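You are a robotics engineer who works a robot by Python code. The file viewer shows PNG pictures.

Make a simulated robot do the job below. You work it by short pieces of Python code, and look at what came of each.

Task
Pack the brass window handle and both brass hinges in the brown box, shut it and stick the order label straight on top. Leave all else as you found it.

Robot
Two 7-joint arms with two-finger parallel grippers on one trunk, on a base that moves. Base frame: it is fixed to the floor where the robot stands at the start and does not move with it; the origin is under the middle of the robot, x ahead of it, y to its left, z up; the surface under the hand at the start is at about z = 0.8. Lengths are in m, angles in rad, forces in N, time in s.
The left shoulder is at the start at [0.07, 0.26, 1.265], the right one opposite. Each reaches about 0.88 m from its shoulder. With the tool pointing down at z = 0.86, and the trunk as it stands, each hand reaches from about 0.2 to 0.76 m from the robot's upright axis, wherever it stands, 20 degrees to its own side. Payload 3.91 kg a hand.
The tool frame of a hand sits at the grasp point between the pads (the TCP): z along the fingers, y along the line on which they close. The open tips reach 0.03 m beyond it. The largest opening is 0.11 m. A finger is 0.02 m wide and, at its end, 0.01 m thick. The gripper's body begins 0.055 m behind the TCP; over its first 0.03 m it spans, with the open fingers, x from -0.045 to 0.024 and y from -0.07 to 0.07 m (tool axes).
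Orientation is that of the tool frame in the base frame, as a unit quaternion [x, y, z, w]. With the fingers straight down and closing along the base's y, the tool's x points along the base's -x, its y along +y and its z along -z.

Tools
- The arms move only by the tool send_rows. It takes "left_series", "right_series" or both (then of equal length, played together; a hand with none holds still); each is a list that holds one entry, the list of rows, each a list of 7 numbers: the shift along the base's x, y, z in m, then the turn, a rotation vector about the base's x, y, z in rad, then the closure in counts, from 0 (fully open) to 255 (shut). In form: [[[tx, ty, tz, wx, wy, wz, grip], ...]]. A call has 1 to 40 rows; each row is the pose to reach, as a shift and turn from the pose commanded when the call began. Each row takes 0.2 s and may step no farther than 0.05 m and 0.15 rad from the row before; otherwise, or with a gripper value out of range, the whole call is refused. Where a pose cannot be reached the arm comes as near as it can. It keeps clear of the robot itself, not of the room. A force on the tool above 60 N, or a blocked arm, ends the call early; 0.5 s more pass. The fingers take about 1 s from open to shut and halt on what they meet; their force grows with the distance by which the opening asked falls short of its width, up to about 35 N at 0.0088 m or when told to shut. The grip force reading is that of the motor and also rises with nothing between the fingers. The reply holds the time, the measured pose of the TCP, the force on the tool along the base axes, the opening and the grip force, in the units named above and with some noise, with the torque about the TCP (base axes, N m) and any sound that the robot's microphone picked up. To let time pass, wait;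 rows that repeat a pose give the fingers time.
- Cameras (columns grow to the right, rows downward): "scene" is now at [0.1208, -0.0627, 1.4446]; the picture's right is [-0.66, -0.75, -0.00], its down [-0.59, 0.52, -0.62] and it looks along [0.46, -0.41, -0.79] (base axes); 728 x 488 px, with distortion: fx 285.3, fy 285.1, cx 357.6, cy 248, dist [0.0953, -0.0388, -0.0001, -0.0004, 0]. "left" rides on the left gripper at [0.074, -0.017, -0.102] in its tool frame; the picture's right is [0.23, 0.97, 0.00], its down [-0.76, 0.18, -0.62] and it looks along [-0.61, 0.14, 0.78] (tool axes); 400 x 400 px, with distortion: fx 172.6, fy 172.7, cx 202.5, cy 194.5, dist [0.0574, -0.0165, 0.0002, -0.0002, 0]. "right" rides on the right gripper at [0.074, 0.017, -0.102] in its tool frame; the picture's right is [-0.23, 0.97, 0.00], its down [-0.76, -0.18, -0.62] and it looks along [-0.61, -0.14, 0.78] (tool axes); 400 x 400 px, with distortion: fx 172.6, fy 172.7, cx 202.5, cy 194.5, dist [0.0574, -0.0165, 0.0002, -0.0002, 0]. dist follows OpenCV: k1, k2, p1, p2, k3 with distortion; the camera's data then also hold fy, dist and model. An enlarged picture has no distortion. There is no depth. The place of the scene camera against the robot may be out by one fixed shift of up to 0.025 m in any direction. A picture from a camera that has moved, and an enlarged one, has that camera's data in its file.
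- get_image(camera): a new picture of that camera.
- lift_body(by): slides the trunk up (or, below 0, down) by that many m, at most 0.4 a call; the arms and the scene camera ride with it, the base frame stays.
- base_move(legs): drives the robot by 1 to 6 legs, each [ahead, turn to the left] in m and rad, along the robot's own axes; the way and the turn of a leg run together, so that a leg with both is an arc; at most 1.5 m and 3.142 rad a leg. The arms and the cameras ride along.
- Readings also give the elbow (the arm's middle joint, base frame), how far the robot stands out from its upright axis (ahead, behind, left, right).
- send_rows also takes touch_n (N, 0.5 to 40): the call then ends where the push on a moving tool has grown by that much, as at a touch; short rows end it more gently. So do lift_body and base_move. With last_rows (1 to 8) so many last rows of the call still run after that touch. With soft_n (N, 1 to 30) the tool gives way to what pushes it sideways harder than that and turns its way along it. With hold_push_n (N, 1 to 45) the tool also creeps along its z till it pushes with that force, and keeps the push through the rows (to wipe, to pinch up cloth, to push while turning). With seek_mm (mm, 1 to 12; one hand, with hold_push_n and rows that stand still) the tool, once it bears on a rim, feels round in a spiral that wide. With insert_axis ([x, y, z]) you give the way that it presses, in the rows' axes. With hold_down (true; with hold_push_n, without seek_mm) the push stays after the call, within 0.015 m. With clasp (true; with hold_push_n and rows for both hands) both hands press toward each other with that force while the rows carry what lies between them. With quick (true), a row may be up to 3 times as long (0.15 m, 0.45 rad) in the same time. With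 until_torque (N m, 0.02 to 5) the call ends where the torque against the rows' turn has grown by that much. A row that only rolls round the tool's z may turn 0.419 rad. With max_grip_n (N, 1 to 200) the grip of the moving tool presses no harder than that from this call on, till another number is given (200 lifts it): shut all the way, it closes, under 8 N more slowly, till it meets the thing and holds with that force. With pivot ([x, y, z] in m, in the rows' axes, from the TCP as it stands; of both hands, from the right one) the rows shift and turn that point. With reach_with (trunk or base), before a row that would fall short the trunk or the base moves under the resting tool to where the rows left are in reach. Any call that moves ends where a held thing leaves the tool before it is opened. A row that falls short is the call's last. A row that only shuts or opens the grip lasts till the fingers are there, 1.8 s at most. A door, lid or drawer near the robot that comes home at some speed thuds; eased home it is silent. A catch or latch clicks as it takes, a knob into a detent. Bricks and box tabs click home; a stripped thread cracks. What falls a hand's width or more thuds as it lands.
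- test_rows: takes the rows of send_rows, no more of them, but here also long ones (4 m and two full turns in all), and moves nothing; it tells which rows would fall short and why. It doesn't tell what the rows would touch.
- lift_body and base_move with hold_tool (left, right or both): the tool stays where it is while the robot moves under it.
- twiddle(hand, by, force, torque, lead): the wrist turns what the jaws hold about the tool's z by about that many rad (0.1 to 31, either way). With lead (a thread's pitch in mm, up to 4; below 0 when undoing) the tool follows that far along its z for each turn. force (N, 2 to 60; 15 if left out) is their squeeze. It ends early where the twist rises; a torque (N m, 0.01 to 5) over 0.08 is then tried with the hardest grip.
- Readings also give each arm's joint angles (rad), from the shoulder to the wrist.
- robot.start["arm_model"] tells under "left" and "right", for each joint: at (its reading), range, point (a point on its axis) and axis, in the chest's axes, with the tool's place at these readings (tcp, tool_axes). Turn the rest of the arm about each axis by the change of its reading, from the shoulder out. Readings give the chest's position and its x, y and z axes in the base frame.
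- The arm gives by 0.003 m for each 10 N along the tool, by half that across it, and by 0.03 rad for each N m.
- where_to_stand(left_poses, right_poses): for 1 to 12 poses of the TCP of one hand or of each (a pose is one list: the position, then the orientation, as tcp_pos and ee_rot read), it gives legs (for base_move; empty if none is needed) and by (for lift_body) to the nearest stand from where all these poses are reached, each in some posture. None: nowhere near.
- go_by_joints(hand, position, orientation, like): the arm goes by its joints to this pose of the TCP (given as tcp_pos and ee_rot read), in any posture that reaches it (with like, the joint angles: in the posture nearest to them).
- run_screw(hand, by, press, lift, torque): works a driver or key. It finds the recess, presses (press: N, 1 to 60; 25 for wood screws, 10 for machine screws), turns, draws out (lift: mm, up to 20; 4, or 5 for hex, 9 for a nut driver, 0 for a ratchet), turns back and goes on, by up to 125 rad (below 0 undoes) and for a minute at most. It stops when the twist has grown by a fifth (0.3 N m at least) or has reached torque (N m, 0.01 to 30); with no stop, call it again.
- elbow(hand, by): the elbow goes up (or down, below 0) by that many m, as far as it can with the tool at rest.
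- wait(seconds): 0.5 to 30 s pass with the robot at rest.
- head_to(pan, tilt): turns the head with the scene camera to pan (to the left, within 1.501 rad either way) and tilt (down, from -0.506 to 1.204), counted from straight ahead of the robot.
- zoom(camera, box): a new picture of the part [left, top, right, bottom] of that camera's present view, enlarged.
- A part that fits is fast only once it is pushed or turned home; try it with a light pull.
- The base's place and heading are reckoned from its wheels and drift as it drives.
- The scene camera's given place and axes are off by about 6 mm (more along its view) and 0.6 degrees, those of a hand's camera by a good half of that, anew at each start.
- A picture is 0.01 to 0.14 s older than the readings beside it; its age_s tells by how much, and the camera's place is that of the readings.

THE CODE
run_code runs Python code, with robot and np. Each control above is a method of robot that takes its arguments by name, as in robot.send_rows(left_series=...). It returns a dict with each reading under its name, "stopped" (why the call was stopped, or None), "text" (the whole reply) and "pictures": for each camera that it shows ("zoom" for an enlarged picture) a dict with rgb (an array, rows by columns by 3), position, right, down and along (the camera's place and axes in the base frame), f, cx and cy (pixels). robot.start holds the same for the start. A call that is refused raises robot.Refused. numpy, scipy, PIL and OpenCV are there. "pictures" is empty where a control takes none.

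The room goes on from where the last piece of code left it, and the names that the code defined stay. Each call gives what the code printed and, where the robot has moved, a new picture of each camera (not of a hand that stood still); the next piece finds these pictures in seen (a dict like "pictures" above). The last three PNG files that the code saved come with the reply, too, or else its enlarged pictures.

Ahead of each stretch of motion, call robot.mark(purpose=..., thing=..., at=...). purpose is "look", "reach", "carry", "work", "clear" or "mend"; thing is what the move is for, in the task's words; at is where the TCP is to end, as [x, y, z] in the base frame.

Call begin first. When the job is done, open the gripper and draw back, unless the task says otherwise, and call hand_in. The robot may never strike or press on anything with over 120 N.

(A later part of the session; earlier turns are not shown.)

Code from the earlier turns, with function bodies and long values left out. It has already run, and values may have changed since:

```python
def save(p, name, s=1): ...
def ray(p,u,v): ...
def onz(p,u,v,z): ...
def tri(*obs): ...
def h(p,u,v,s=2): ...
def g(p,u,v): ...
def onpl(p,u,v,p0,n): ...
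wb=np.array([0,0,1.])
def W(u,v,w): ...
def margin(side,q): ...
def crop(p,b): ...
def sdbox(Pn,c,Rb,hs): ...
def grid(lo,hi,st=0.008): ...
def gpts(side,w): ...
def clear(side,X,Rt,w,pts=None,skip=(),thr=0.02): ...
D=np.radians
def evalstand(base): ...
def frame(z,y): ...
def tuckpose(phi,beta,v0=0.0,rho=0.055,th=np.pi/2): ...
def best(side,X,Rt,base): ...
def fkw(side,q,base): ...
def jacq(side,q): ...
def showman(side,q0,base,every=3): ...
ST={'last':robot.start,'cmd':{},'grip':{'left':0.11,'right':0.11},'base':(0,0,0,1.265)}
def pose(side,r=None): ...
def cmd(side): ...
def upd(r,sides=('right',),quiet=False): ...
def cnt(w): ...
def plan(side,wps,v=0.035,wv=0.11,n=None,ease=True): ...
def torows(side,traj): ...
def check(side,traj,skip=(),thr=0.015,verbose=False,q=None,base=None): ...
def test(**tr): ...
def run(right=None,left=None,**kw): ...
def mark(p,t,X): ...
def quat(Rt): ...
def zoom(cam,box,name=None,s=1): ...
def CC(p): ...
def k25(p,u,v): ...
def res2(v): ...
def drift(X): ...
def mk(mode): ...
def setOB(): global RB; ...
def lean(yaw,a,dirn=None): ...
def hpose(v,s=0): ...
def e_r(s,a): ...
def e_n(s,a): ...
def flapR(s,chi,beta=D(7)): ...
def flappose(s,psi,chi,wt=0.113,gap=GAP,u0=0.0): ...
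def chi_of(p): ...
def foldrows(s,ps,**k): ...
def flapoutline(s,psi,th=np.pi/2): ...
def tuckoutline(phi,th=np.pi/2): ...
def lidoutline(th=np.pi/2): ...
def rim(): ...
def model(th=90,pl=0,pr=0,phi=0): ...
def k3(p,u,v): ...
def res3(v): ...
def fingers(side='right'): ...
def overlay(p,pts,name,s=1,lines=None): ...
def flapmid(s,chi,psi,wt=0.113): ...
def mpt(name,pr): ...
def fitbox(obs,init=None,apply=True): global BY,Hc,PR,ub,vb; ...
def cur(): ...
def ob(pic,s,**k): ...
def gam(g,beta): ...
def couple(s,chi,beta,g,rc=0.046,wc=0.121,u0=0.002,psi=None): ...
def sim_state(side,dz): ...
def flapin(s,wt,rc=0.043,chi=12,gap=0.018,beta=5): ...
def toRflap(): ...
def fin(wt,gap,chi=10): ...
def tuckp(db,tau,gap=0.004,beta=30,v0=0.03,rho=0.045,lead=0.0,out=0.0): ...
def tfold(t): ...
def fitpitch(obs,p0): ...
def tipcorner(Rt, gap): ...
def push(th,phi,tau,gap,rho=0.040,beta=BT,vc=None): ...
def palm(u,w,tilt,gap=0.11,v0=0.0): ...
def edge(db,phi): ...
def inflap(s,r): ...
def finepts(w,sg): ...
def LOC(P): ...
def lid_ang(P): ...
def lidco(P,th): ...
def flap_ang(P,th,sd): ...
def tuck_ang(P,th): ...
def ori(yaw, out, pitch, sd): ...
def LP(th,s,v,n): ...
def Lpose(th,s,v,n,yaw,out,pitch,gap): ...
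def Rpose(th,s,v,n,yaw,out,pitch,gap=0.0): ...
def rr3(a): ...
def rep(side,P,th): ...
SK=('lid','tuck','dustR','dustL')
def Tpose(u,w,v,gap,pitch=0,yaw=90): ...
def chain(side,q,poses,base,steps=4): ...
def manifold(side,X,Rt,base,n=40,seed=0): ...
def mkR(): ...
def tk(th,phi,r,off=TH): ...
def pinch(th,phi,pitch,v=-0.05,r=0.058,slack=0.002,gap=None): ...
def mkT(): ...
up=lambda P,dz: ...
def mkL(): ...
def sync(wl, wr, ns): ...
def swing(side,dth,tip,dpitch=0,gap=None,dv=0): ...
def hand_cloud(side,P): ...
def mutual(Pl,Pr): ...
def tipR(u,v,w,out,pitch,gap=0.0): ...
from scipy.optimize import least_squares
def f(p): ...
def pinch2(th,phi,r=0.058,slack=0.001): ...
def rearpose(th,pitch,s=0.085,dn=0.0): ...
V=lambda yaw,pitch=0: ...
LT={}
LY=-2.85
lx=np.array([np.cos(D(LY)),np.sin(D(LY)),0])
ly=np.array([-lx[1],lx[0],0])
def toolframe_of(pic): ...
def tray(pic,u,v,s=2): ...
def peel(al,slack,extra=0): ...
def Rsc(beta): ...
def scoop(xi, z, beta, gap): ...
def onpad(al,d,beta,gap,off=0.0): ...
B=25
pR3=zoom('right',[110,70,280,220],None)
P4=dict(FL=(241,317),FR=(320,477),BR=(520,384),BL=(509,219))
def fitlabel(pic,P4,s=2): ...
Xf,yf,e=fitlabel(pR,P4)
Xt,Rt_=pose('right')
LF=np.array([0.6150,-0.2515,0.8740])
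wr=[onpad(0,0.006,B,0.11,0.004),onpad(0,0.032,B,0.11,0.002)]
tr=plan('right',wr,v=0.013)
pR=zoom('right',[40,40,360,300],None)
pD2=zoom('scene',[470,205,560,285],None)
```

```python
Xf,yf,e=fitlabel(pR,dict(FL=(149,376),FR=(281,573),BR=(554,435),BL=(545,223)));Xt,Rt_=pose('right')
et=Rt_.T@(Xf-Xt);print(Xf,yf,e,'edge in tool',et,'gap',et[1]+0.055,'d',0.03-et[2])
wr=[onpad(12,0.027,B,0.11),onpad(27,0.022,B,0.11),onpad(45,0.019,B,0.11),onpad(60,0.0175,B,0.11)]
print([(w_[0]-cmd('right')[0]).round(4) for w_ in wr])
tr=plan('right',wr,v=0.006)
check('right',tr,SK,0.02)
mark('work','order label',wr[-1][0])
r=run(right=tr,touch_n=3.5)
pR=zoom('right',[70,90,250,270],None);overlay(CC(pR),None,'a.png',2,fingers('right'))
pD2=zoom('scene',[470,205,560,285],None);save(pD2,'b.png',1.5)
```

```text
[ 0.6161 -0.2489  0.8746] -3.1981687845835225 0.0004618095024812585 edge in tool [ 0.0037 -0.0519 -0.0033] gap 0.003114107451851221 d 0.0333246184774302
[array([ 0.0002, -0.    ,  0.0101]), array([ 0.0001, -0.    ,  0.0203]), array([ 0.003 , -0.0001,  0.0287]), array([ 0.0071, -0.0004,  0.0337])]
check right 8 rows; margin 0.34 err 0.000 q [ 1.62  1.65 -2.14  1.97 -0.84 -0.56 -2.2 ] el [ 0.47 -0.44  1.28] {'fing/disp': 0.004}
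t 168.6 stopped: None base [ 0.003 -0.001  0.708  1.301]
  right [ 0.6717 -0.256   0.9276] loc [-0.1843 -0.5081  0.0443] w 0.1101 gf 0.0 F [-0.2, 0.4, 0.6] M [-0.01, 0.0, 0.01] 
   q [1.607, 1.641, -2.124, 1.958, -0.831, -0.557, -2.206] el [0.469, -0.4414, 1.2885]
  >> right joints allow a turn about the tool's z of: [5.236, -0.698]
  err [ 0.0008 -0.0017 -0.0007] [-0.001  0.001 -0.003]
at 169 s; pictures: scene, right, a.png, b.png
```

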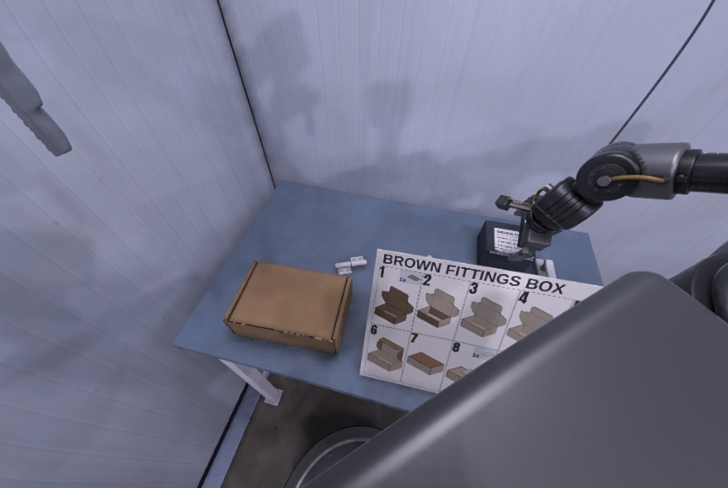

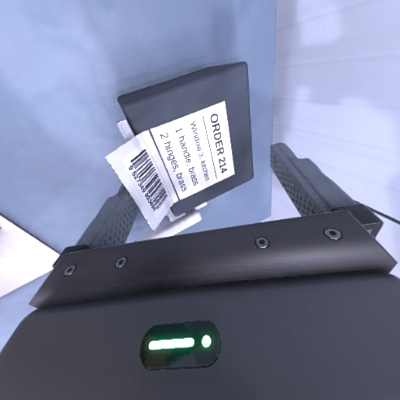

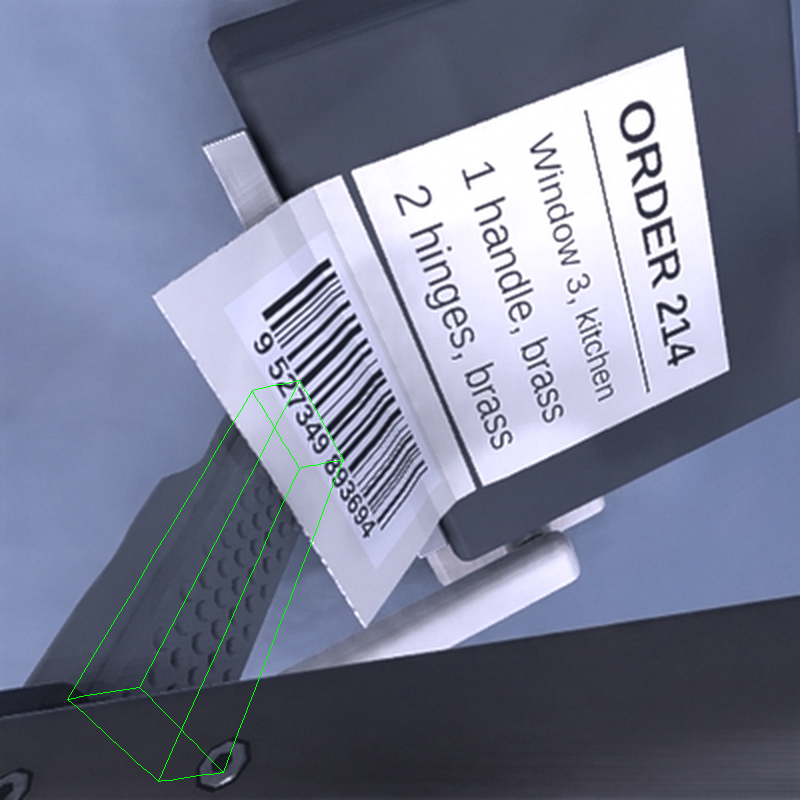

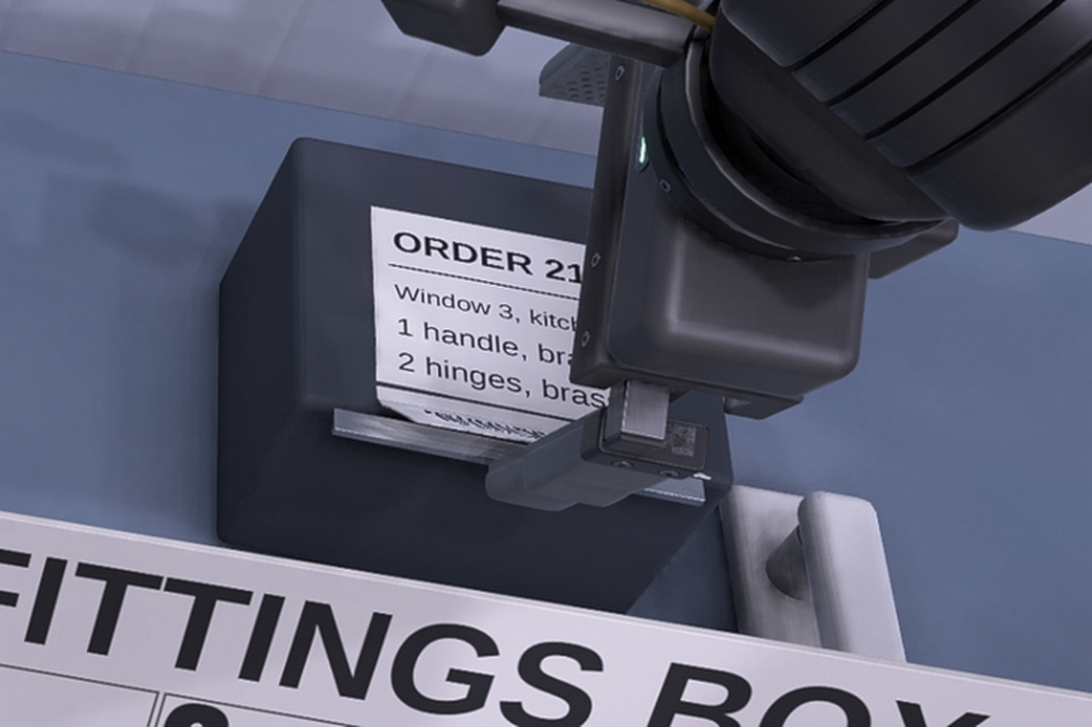

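```python
Xt,Rt_=pose('right')
Lc=np.array([0.6161,-0.2489,0.8746])
ref=onpl(*h(CC(pR),684,46),Lc+0.0381*ly,ly);print('BL',((ref-Lc)@lx).round(4),(ref[2]-Lc[2]).round(4))
for nm,sd,pts in(('L',1,[(152,296),(200,262),(243,231),(290,200),(342,176),(351,171)]),('R',-1,[(364,627),(415,552),(440,522),(472,492),(730,371)])):
    for u_,v_ in pts:
        X=onpl(*h(CC(pR),u_,v_),Lc+sd*0.0381*ly,ly);T_=Rt_.T@(X-Xt)
        print(nm,'xi %.4f z %.4f'%((X-Lc)@lx,X[2]-Lc[2]),'off pad %.4f d %.4f'%(T_[1]+0.055,0.03-T_[2]))
tip=Xt+Rt_@np.array([0,-0.055,0.03]);print('tip',(tip-Lc)@lx,(tip-Lc)@ly,tip[2]-Lc[2])
```

```text
BL 0.1098 0.0054
L xi 0.0088 z 0.0298 off pad 0.0025 d 0.0289
L xi 0.0159 z 0.0227 off pad 0.0059 d 0.0195
L xi 0.0230 z 0.0154 off pad 0.0093 d 0.0098
L xi 0.0317 z 0.0079 off pad 0.0140 d -0.0006
L xi 0.0413 z 0.0054 off pad 0.0216 d -0.0070
L xi 0.0432 z 0.0044 off pad 0.0229 d -0.0087
R xi 0.0080 z 0.0256 off pad 0.0001 d 0.0252
R xi 0.0231 z 0.0111 off pad 0.0077 d 0.0058
R xi 0.0308 z 0.0054 off pad 0.0122 d -0.0027
R xi 0.0405 z 0.0004 off pad 0.0189 d -0.0113
R xi 0.1114 z 0.0018 off pad 0.0839 d -0.0399
tip 0.018652346944910036 -0.004297343499429681 0.0026136485754966188
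at 169 s; pictures: none, as the robot has not moved
```

```python
X0,Rc=cmd('right');P0=X0+Rc@np.array([0,-0.055,0.03]);nrm=Rc[:,1]
N=9;tr=[]
for i in range(1,N+1):
    a=i/N;gp=0.11*(1-a);tr.append((P0+0.0115*a*nrm+0.001*a*ly-Rc@np.array([0,-gp/2,0.03]),Rc,gp))
tr+=[tr[-1]]
check('right',tr,SK,0.05);test(right=tr)
mark('reach','order label',tr[-1][0])
r=run(right=tr)
pR=zoom('right',[110,70,310,270],None);save(pR,'a.png',2)
pD2=zoom('scene',[470,205,560,285],None);save(pD2,'b.png',1.5)
```

```text
check right 10 rows; margin 0.38 err 0.000 q [ 1.56  1.66 -2.19  2.07 -0.75 -0.66 -2.17] el [ 0.47 -0.45  1.28] {'fing/disp': 0.001, 'wrist/sheet': 0.048}
every row is in reach
t 171.0 stopped: None base [ 0.003 -0.001  0.708  1.301]
  right [ 0.631  -0.2527  0.9105] loc [-0.1437 -0.5047  0.0272] w 0.0002 gf 34.6 F [3.3, -1.6, 2.2] M [-0.09, -0.18, -0.04] 
   q [1.539, 1.655, -2.178, 2.061, -0.733, -0.665, -2.178] el [0.464, -0.4475, 1.2859]
  >> right joints allow a turn about the tool's z of: [5.061, -0.698]
  err [-0.0006 -0.0014  0.0006] [-0.004 -0.007 -0.005]
at 171 s; pictures: scene, right, a.png, b.png
```

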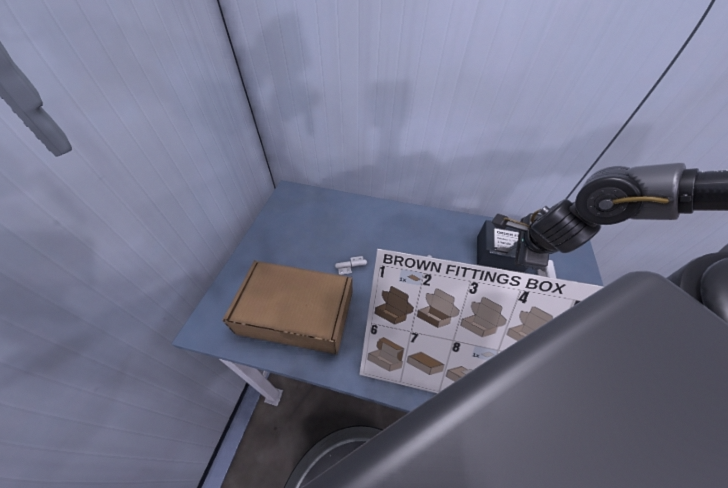

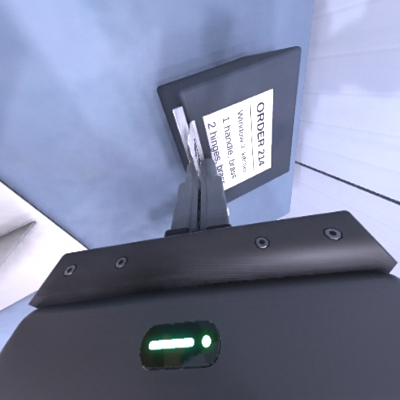

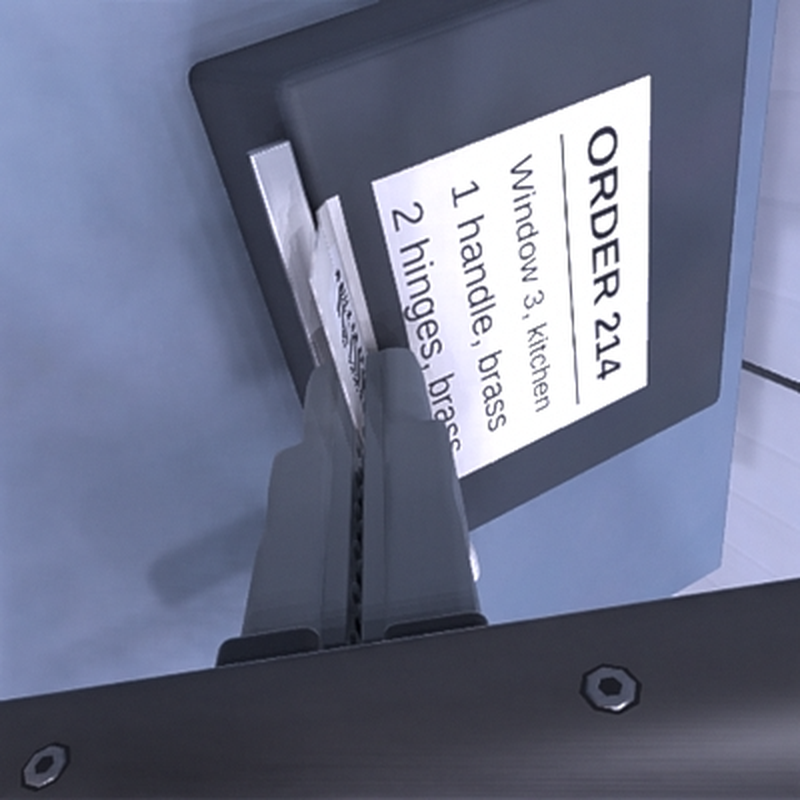

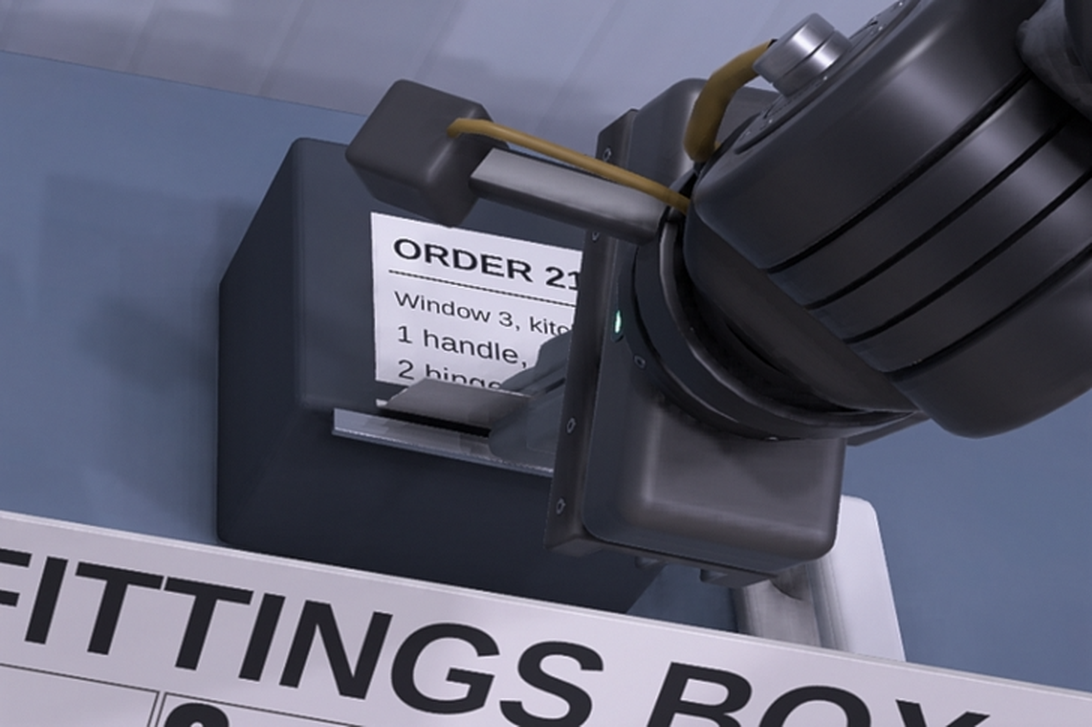

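```python
X0,Rc=cmd('right')
wr=[(X0+0.009*lx+0.010*wb,Rc,0),(X0+0.046*lx+0.070*wb,Rc,0),(X0+0.050*lx+0.115*wb,Rc,0)]
tr=plan('right',wr,v=0.014)
check('right',tr,SK,0.05);test(right=tr)
mark('work','order label',tr[-1][0])
r=run(right=tr,touch_n=10)
pR=zoom('right',[90,30,330,270],None);save(pR,'a.png',2)
pD2=zoom('scene',[455,170,575,285],None);save(pD2,'b.png',1.5)
```

```text
check right 12 rows; margin 0.17 err 0.000 q [ 1.75  1.7  -1.83  2.05 -1.3  -0.45 -2.09] el [ 0.46 -0.45  1.29] {'fing/disp': 0.003}
every row is in reach
t 176.7 stopped: None base [ 0.003 -0.001  0.708  1.301]
  right [ 0.6832 -0.2564  1.0268] loc [-0.1958 -0.5085  0.1435] w 0.0002 gf 35.1 F [0.0, -0.1, 0.7] M [-0.01, 0.01, 0.01] 
   q [1.693, 1.702, -1.787, 2.037, -1.279, -0.443, -2.101] el [0.4566, -0.4535, 1.2907]
  >> right joints allow a turn about the tool's z of: [5.061, -0.873]
  err [ 0.0017 -0.0026  0.0019] [-0.002 -0.    -0.006]
at 177 s; pictures: scene, right, a.png, b.png
```

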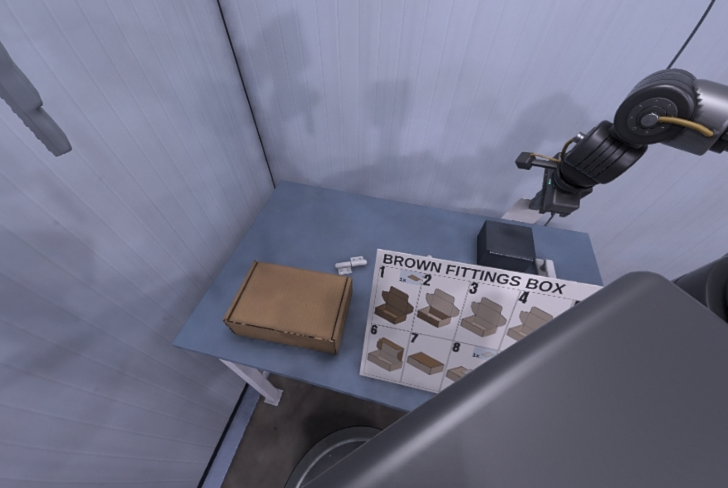

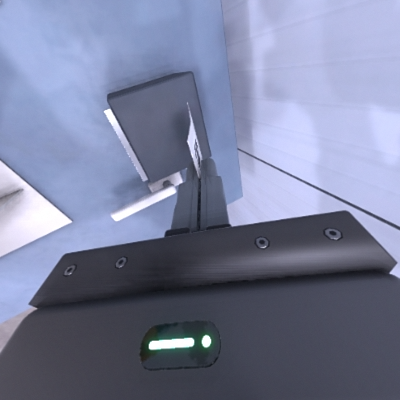

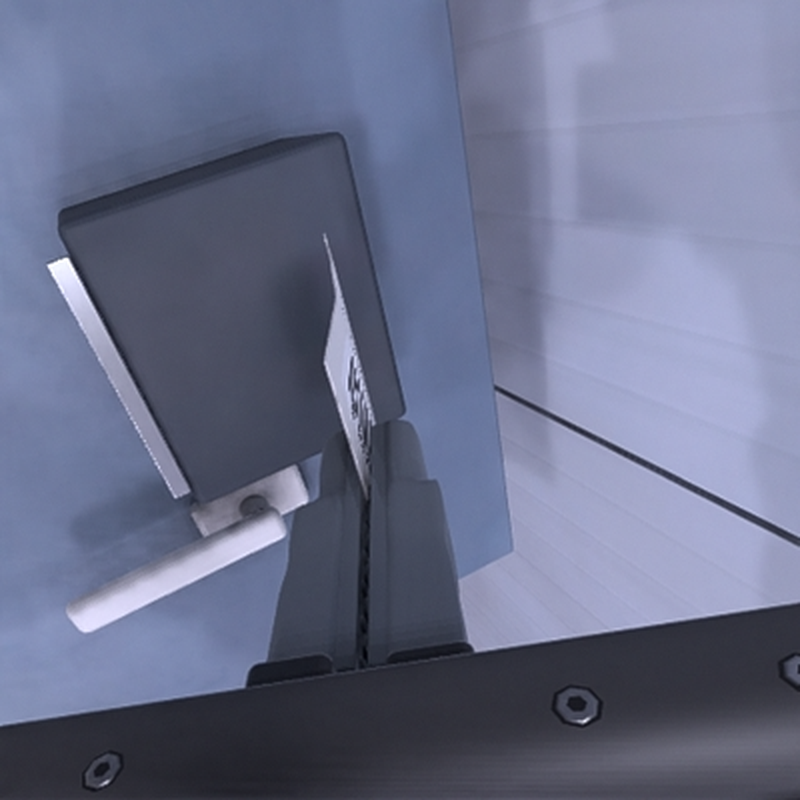

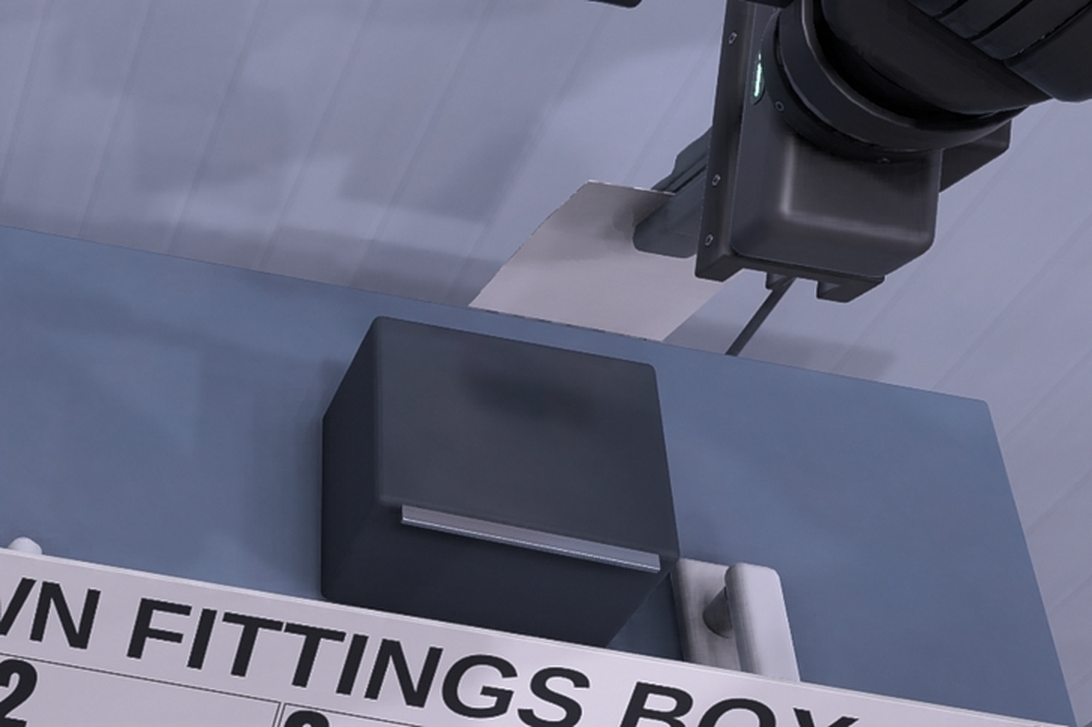

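```python
Xt,Rt_=pose('right')
for k,a_,b_ in(('FL',(323,362),(587,181)),('BL',(324,235),(469,305))):
    X,e=tri(h(CC(pR),*a_),g(CC(pD2),*b_));print(k,X.round(4),e,'tool',(Rt_.T@(X-Xt)).round(4));LT['h'+k]=X
print('len',np.linalg.norm(LT['hFL']-LT['hBL']))
Xr=onz(*g(CC(pD2),662,340),LT['hBL'][2]);print('BR',Xr,Rt_.T@(Xr-Xt),np.linalg.norm(Xr-LT['hBL']))
qr0=np.array(ST['last']['right_joint angles'])
def lay(u,w,beta,v=0.0):
    Rt=ori(270,0,beta,-1);return W(u,v,w)-Rt@np.array([0,0,0.03]),Rt,0.0
for be in(25,30,35):
    S2=[(np.array([0.66,-0.05,1.04]),V(270,22),0),(np.array([0.58,0.16,1.04]),V(270,25),0),lay(0.05,0.11,be),lay(0.05,0.085,be),lay(0.09,0.055,be),lay(0.108,0.012,be)]
    print(be)
    for a in chain('right',qr0,S2,ST['base'],6): print('   ',a[0].round(2),'m %.2f e %.3f'%(margin('right',a[0]),a[1]),a[2][3].round(2),{k:v for k,v in a[3].items() if v<0.05})
```

```text
FL [ 0.684  -0.2167  1.0243] [0.0012, 0.0012] tool [ 0.0397 -0.0023  0.0015]
BL [ 0.7245 -0.2191  0.919 ] [0.0016, 0.0016] tool [ 0.0398 -0.01    0.1142]
len 0.11288300595997834
BR [ 0.7198 -0.2965  0.919 ] [-0.0378 -0.0105  0.1141] 0.07760483600755616
25
    [ 1.79  1.11 -1.91  2.11 -1.45 -0.37 -1.45] m 0.02 e 0.000 [ 0.58 -0.28  1.33] {}
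    [ 1.8   0.43 -2.    1.93 -1.45 -0.27 -0.93] m 0.02 e 0.000 [ 0.58 -0.03  1.37] {}
    [ 1.8  -0.06 -2.02  1.89 -1.45 -0.14 -0.5 ] m 0.02 e 0.000 [0.47 0.13 1.37] {}
    [ 1.75 -0.07 -2.05  1.86 -1.43 -0.18 -0.51] m 0.04 e 0.000 [0.47 0.13 1.35] {}
    [ 1.68 -0.17 -2.07  1.86 -1.44 -0.21 -0.4 ] m 0.03 e 0.000 [0.45 0.16 1.33] {}
    [ 1.59 -0.23 -2.13  1.79 -1.42 -0.28 -0.38] m 0.05 e 0.000 [0.43 0.17 1.29] {'fing/handle': 0.046}
30
    [ 1.79  1.11 -1.91  2.11 -1.45 -0.37 -1.45] m 0.02 e 0.000 [ 0.58 -0.28  1.33] {}
    [ 1.8   0.43 -2.    1.93 -1.45 -0.27 -0.93] m 0.02 e 0.000 [ 0.58 -0.03  1.37] {}
    [ 1.83 -0.14 -2.09  1.9  -1.45 -0.15 -0.42] m 0.02 e 0.000 [0.45 0.14 1.38] {}
    [ 1.78 -0.16 -2.12  1.87 -1.43 -0.19 -0.42] m 0.04 e 0.000 [0.45 0.15 1.36] {}
    [ 1.71 -0.26 -2.14  1.85 -1.45 -0.21 -0.31] m 0.02 e 0.000 [0.42 0.17 1.33] {}
    [ 1.61 -0.32 -2.21  1.77 -1.43 -0.27 -0.29] m 0.04 e 0.000 [0.4  0.18 1.3 ] {'fing/handle': 0.045}
35
    [ 1.79  1.11 -1.91  2.11 -1.45 -0.37 -1.45] m 0.02 e 0.000 [ 0.58 -0.28  1.33] {}
    [ 1.8   0.43 -2.    1.93 -1.45 -0.27 -0.93] m 0.02 e 0.000 [ 0.58 -0.03  1.37] {}
    [ 1.85 -0.23 -2.16  1.91 -1.45 -0.15 -0.34] m 0.02 e 0.000 [0.42 0.16 1.39] {}
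    [ 1.8  -0.25 -2.2   1.87 -1.43 -0.19 -0.34] m 0.04 e 0.000 [0.42 0.17 1.36] {}
    [ 1.73 -0.35 -2.22  1.84 -1.45 -0.2  -0.24] m 0.02 e 0.000 [0.39 0.19 1.34] {}
    [ 1.61 -0.38 -2.26  1.76 -1.45 -0.27 -0.24] m 0.02 e 0.005 [0.38 0.19 1.29] {'fing/handle': 0.045}
at 177 s; pictures: none, as the robot has not moved
```

```python
BE=25;VL=-0.001
wr=[(np.array([0.66,-0.06,1.035]),V(269,21),0),(np.array([0.575,0.155,1.035]),V(270,23),0),lay(0.046,0.100,BE,VL)]
tr=plan('right',wr,v=0.034)
check('right',tr,SK,0.05);test(right=tr);print(min(mutual(pose('left')+(0.11,),a) for a in tr))
mark('carry','order label',lay(0.100,0.0098,BE,VL)[0])
r=run(right=tr)
pR=zoom('right',[60,0,340,280],None);overlay(CC(pR),None,'a.png',2,model(0,88,88,90)[:2])
pS=zoom('scene',[205,215,375,365],None);overlay(CC(pS),None,'b.png',2,model(0,88,88,90)[:2])
pL=zoom('left',[40,10,220,190],None);overlay(CC(pL),None,'c.png',2,model(0,88,88,90)[:2])
```

```text
check right 20 rows; margin 0.02 err 0.000 q [ 1.78 -0.05 -2.02  1.88 -1.45 -0.16 -0.52] el [0.48 0.12 1.36] {}
every row is in reach
0.123
t 181.0 stopped: None base [ 0.003 -0.001  0.708  1.301]
  right [0.4278 0.2475 1.0106] loc [ 0.0577 -0.0037  0.1273] w 0.0002 gf 34.6 F [-0.6, -0.3, -0.7] M [-0.02, 0.01, -0.01] 
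   q [1.873, -0.098, -2.164, 1.906, -1.276, -0.112, -0.487] el [0.457, 0.1295, 1.3964]
  >> right joints allow a turn about the tool's z of: [3.491, -2.618]
  err [ 0.001  -0.0027  0.0001] [ 0.002  0.    -0.002]
at 181 s; pictures: scene, right, a.png, b.png, c.png
```

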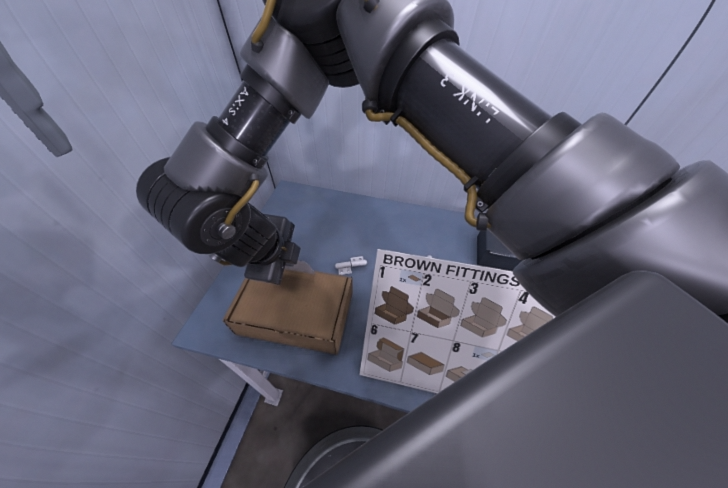

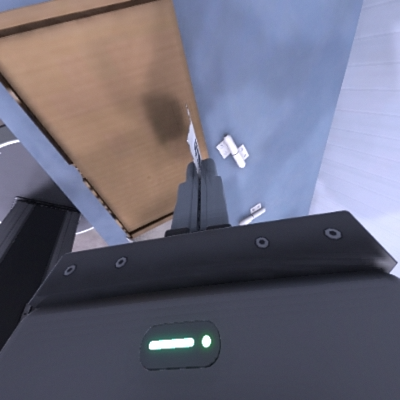

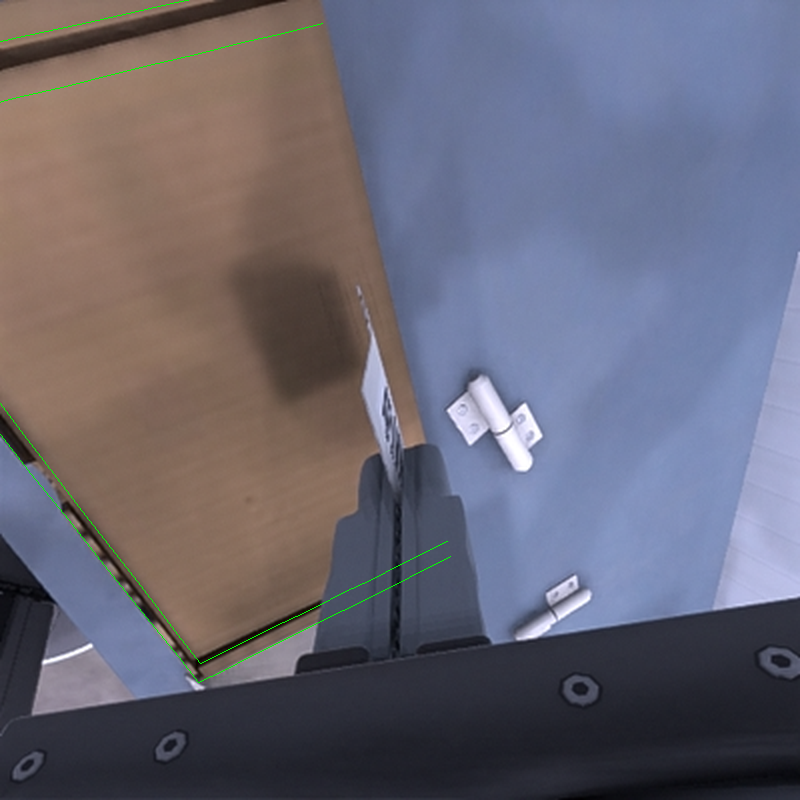

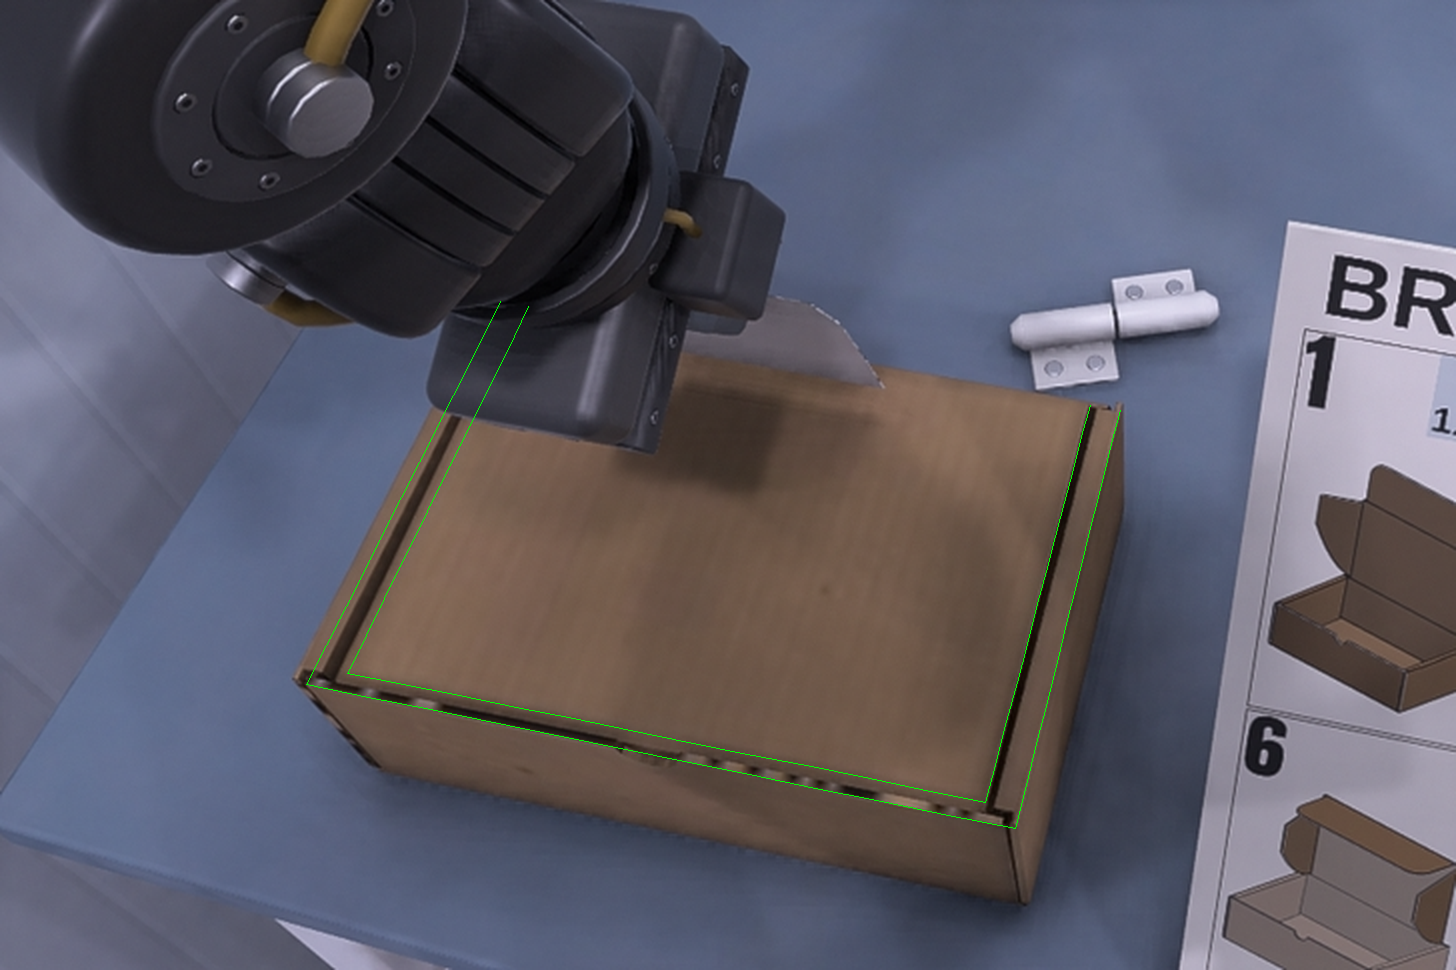

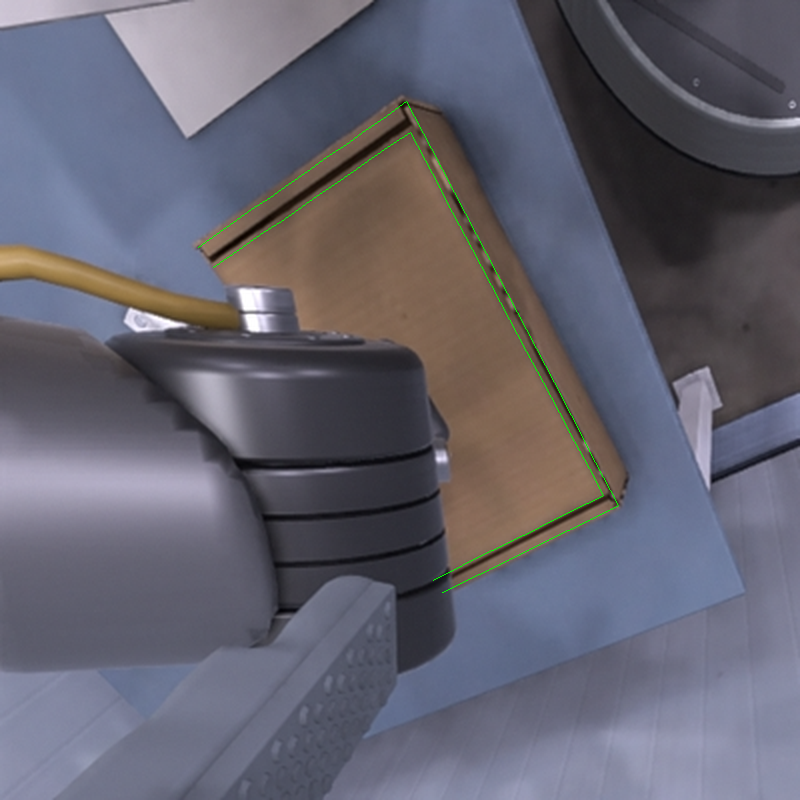

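```python
ST['cmd']={};VL=0.0005
wr=[lay(0.033,0.0885,BE,VL),lay(0.0405,0.0825,BE,VL),lay(0.064,0.0722,BE,VL),lay(0.076,0.0628,BE,VL)]
tr=plan('right',wr,v=0.007)
check('right',tr,SK,0.03);test(right=tr)
mark('carry','order label',lay(0.100,0.0098,BE,VL)[0])
r=run(right=tr,touch_n=4)
LBL=lambda u0=0.0196,v0=0.0:[[W(u0,v0-0.0381,0.001),W(u0+0.1143,v0-0.0381,0.001),W(u0+0.1143,v0+0.0381,0.001),W(u0,v0+0.0381,0.001),W(u0,v0-0.0381,0.001)]]
pR=zoom('right',[80,0,320,240],None);overlay(CC(pR),None,'a.png',2,LBL())
pS=zoom('scene',[245,245,345,335],None);overlay(CC(pS),None,'b.png',1.5,LBL())
```

```text
check right 12 rows; margin 0.18 err 0.000 q [ 1.79 -0.19 -2.19  1.87 -1.28 -0.16 -0.41] el [0.44 0.16 1.36] {}
every row is in reach
t 184.4 stopped: None base [ 0.003 -0.001  0.708  1.301]
  right [0.3967 0.2532 0.9722] loc [0.0888 0.0021 0.0889] w 0.0002 gf 35.0 F [0.5, -0.2, 0.4] M [0.04, 0.05, 0.01] 
   q [1.778, -0.19, -2.187, 1.857, -1.29, -0.154, -0.422] el [0.4356, 0.154, 1.3593]
  >> right joints allow a turn about the tool's z of: [3.316, -2.618]
  err [-0.0001  0.0016 -0.0011] [-0.008 -0.001 -0.002]
at 184 s; pictures: scene, right, a.png, b.png
```

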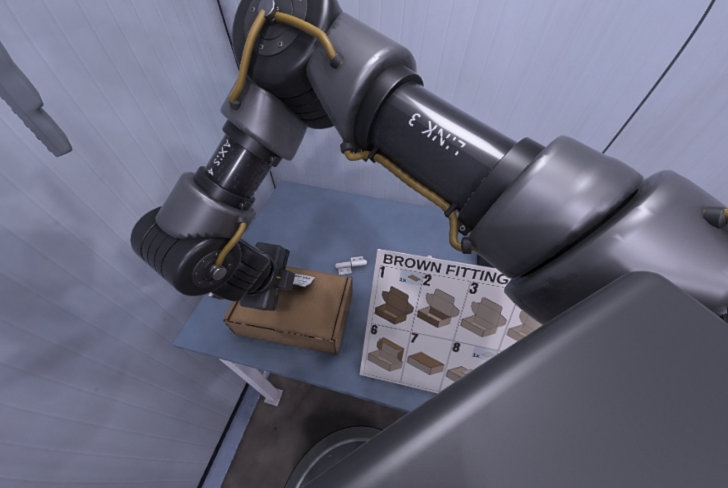

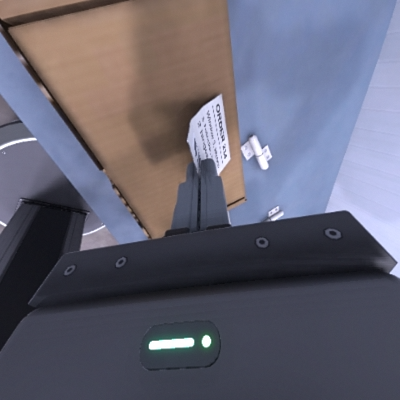

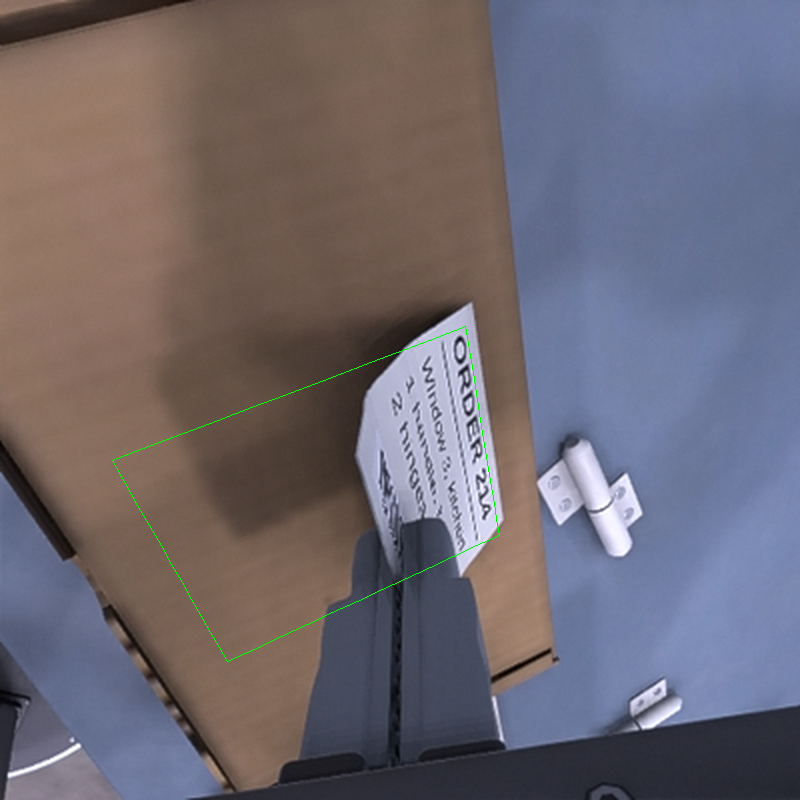

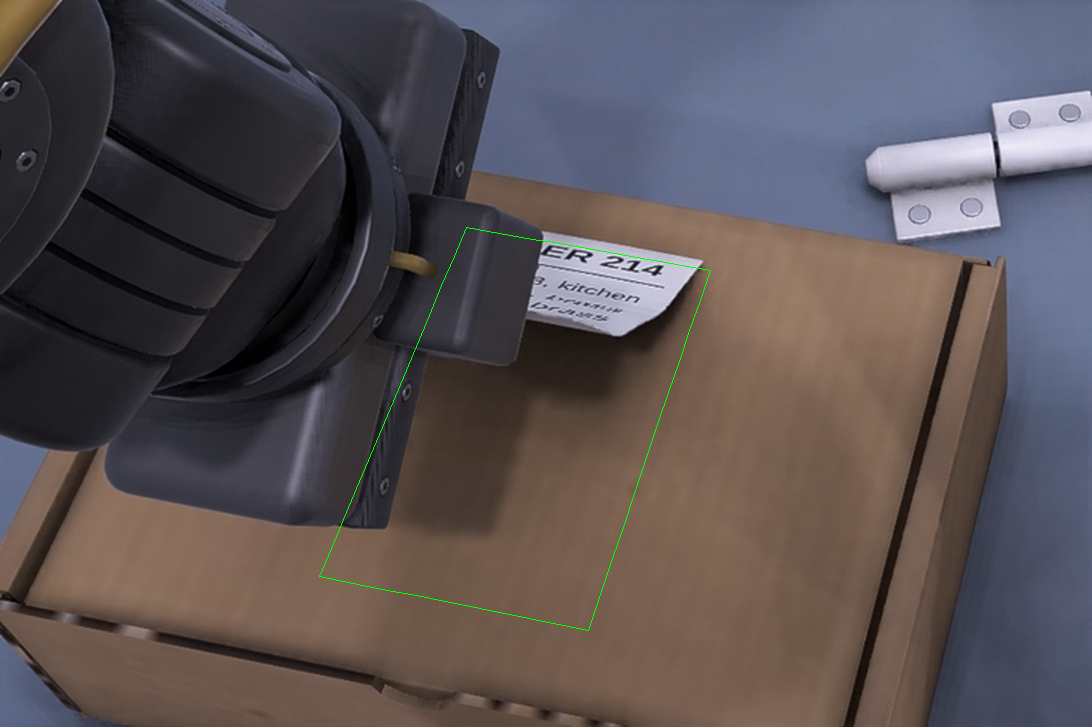

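```python
wr=[lay(0.0845,0.053,BE,VL),lay(0.093,0.0353,BE,VL),lay(0.096,0.0238,BE,VL),lay(0.0985,0.0095,BE,VL)]
tr=plan('right',wr,v=0.008)
check('right',tr,SK,0.03);test(right=tr)
mark('carry','order label',wr[-1][0])
r=run(right=tr,touch_n=5)
pR=zoom('right',[80,0,340,260],None);overlay(CC(pR),None,'a.png',2,LBL(0.018,0.003))
pS=zoom('scene',[245,255,345,345],None);overlay(CC(pS),None,'b.png',1.5,LBL(0.018,0.003))
```

```text
check right 10 rows; margin 0.14 err 0.000 q [ 1.66 -0.26 -2.25  1.79 -1.27 -0.23 -0.38] el [0.42 0.17 1.31] {}
every row is in reach
t 187.5 stopped: None base [ 0.003 -0.001  0.708  1.305]
  right [0.3741 0.2531 0.9195] loc [0.1114 0.0021 0.0362] w 0.0002 gf 35.4 F [1.4, -0.9, 0.7] M [0.0, -0.07, 0.0] 
   q [1.658, -0.267, -2.262, 1.775, -1.262, -0.225, -0.387] el [0.415, 0.1738, 1.314]
  >> right joints allow a turn about the tool's z of: [3.316, -2.618]
  err [-0.0002  0.0016 -0.0005] [-0.006  0.    -0.004]
at 188 s; pictures: scene, right, a.png, b.png
```

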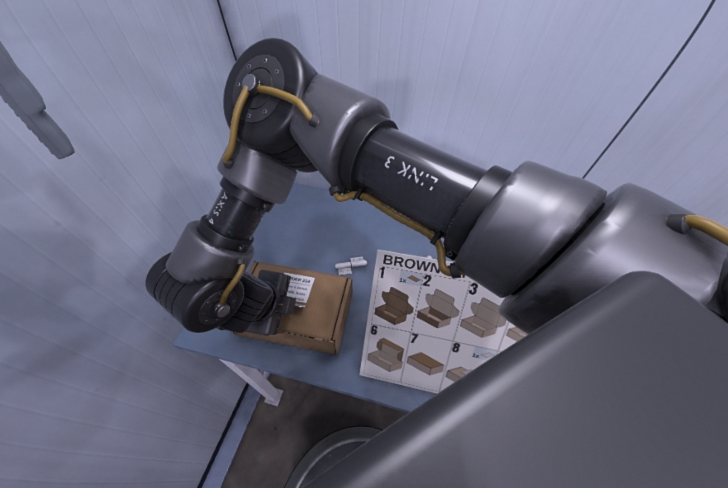

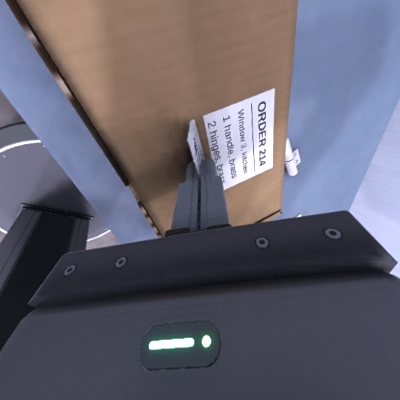

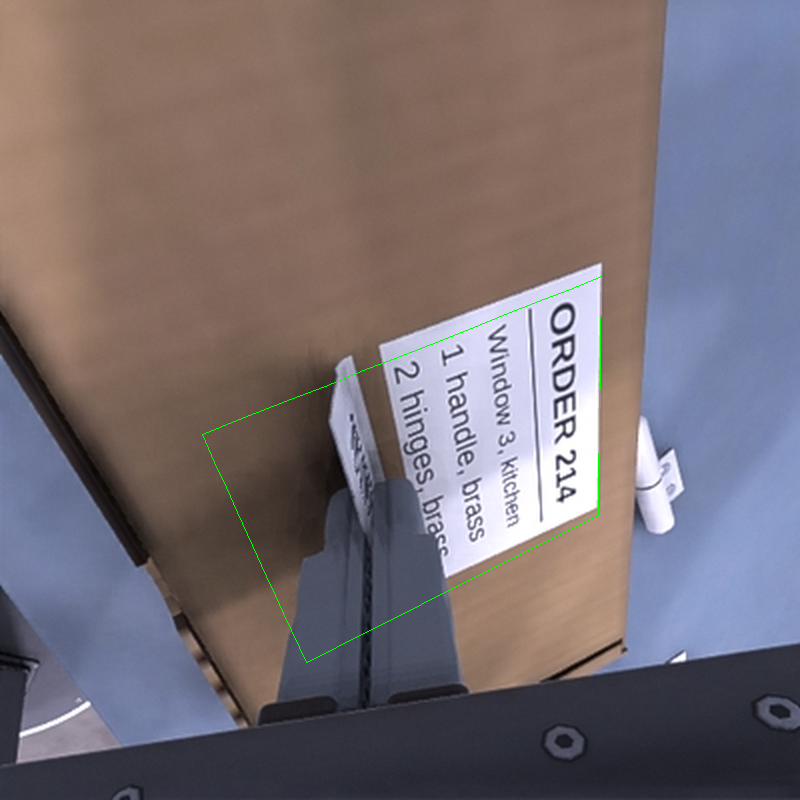

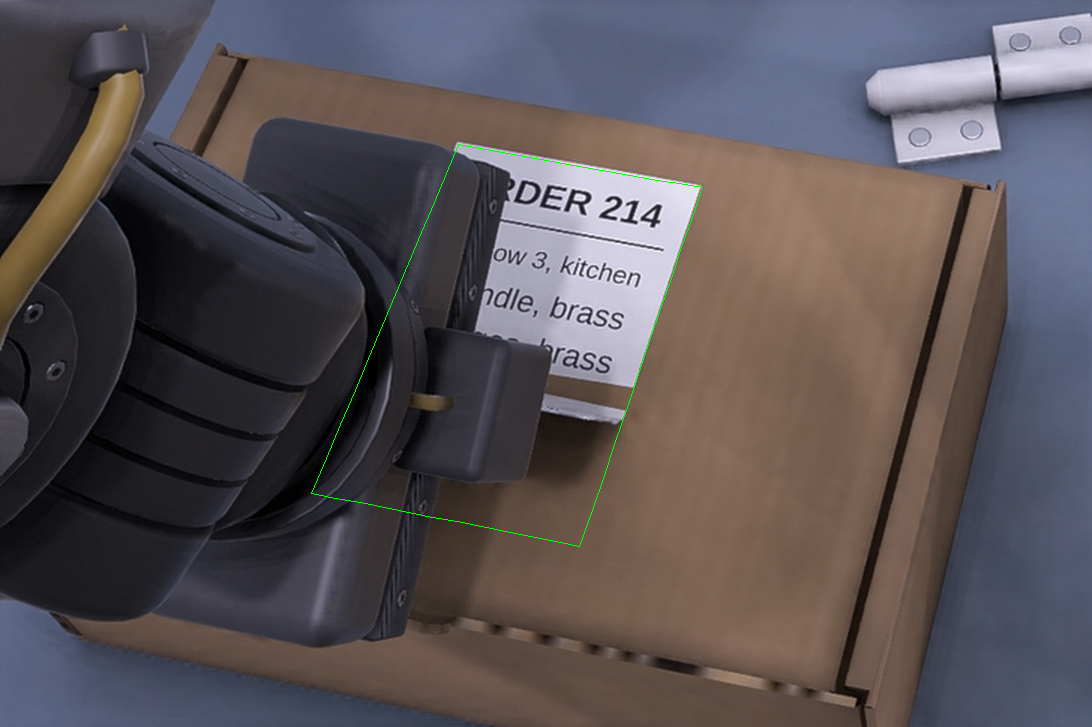

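```python
def far(u,w,beta,gap,v=VL):
    Rt=ori(270,0,beta,-1);return W(u,v,w)-Rt@np.array([0,gap/2,0.03]),Rt,gap
wr=[far(0.096,0.0115,21,0.008),far(0.090,0.009,8,0.016),far(0.082,0.003,-3,0.022),far(0.081,0.0005,-5,0.045),far(0.081,0.0003,-5,0.066)]
tr=sync(None,wr,[1,2,2,2,2])['right']
for a in tr:
    ne=LOC(finepts(a[2],-1)@a[1].T+a[0]);fa=LOC(finepts(a[2],1)@a[1].T+a[0]);print('gap %.3f near u %.3f w %.4f  far w %.4f'%(a[2],ne[ne[:,2].argmin(),0],ne[:,2].min(),fa[:,2].min()))
check('right',tr,SK,0.02);test(right=tr)
mark('work','order label',wr[-1][0])
r=run(right=tr,touch_n=12)
pR=zoom('right',[60,0,340,280],None);overlay(CC(pR),None,'a.png',2,LBL(0.018,0.003))
pS=zoom('scene',[245,255,345,345],None);overlay(CC(pS),None,'b.png',1.5,LBL(0.018,0.003))
```

```text
gap 0.003 near u 0.110 w 0.0052  far w 0.0105
gap 0.008 near u 0.113 w 0.0050  far w 0.0115
gap 0.013 near u 0.115 w 0.0048  far w 0.0105
gap 0.016 near u 0.116 w 0.0054  far w 0.0090
gap 0.019 near u 0.114 w 0.0052  far w 0.0059
gap 0.022 near u 0.104 w 0.0042  far w 0.0025
gap 0.032 near u 0.113 w 0.0040  far w 0.0008
gap 0.045 near u 0.126 w 0.0044  far w -0.0004
gap 0.055 near u 0.136 w 0.0050  far w -0.0007
gap 0.063 near u 0.143 w 0.0056  far w -0.0007
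gap 0.066 near u 0.147 w 0.0061  far w -0.0006
check right 11 rows; margin 0.15 err 0.000 q [ 1.62  0.07 -2.14  1.74 -0.95  0.02 -0.8 ] el [0.52 0.09 1.31] {'fing/front': 0.007}
every row is in reach
t 190.3 stopped: None base [ 0.003 -0.001  0.708  1.305]
  right [0.3745 0.2526 0.9171] loc [0.111  0.0016 0.0338] w 0.0665 gf 1.6 F [3.8, -0.3, 5.4] M [-0.04, -0.32, 0.0] 
   q [1.621, 0.075, -2.129, 1.735, -0.965, 0.019, -0.801] el [0.5129, 0.094, 1.3073]
  >> right joints allow a turn about the tool's z of: [3.84, -2.269]
  err [0.0003 0.0011 0.0007] [-0.001 -0.012 -0.002]
at 190 s; pictures: scene, right, a.png, b.png
```

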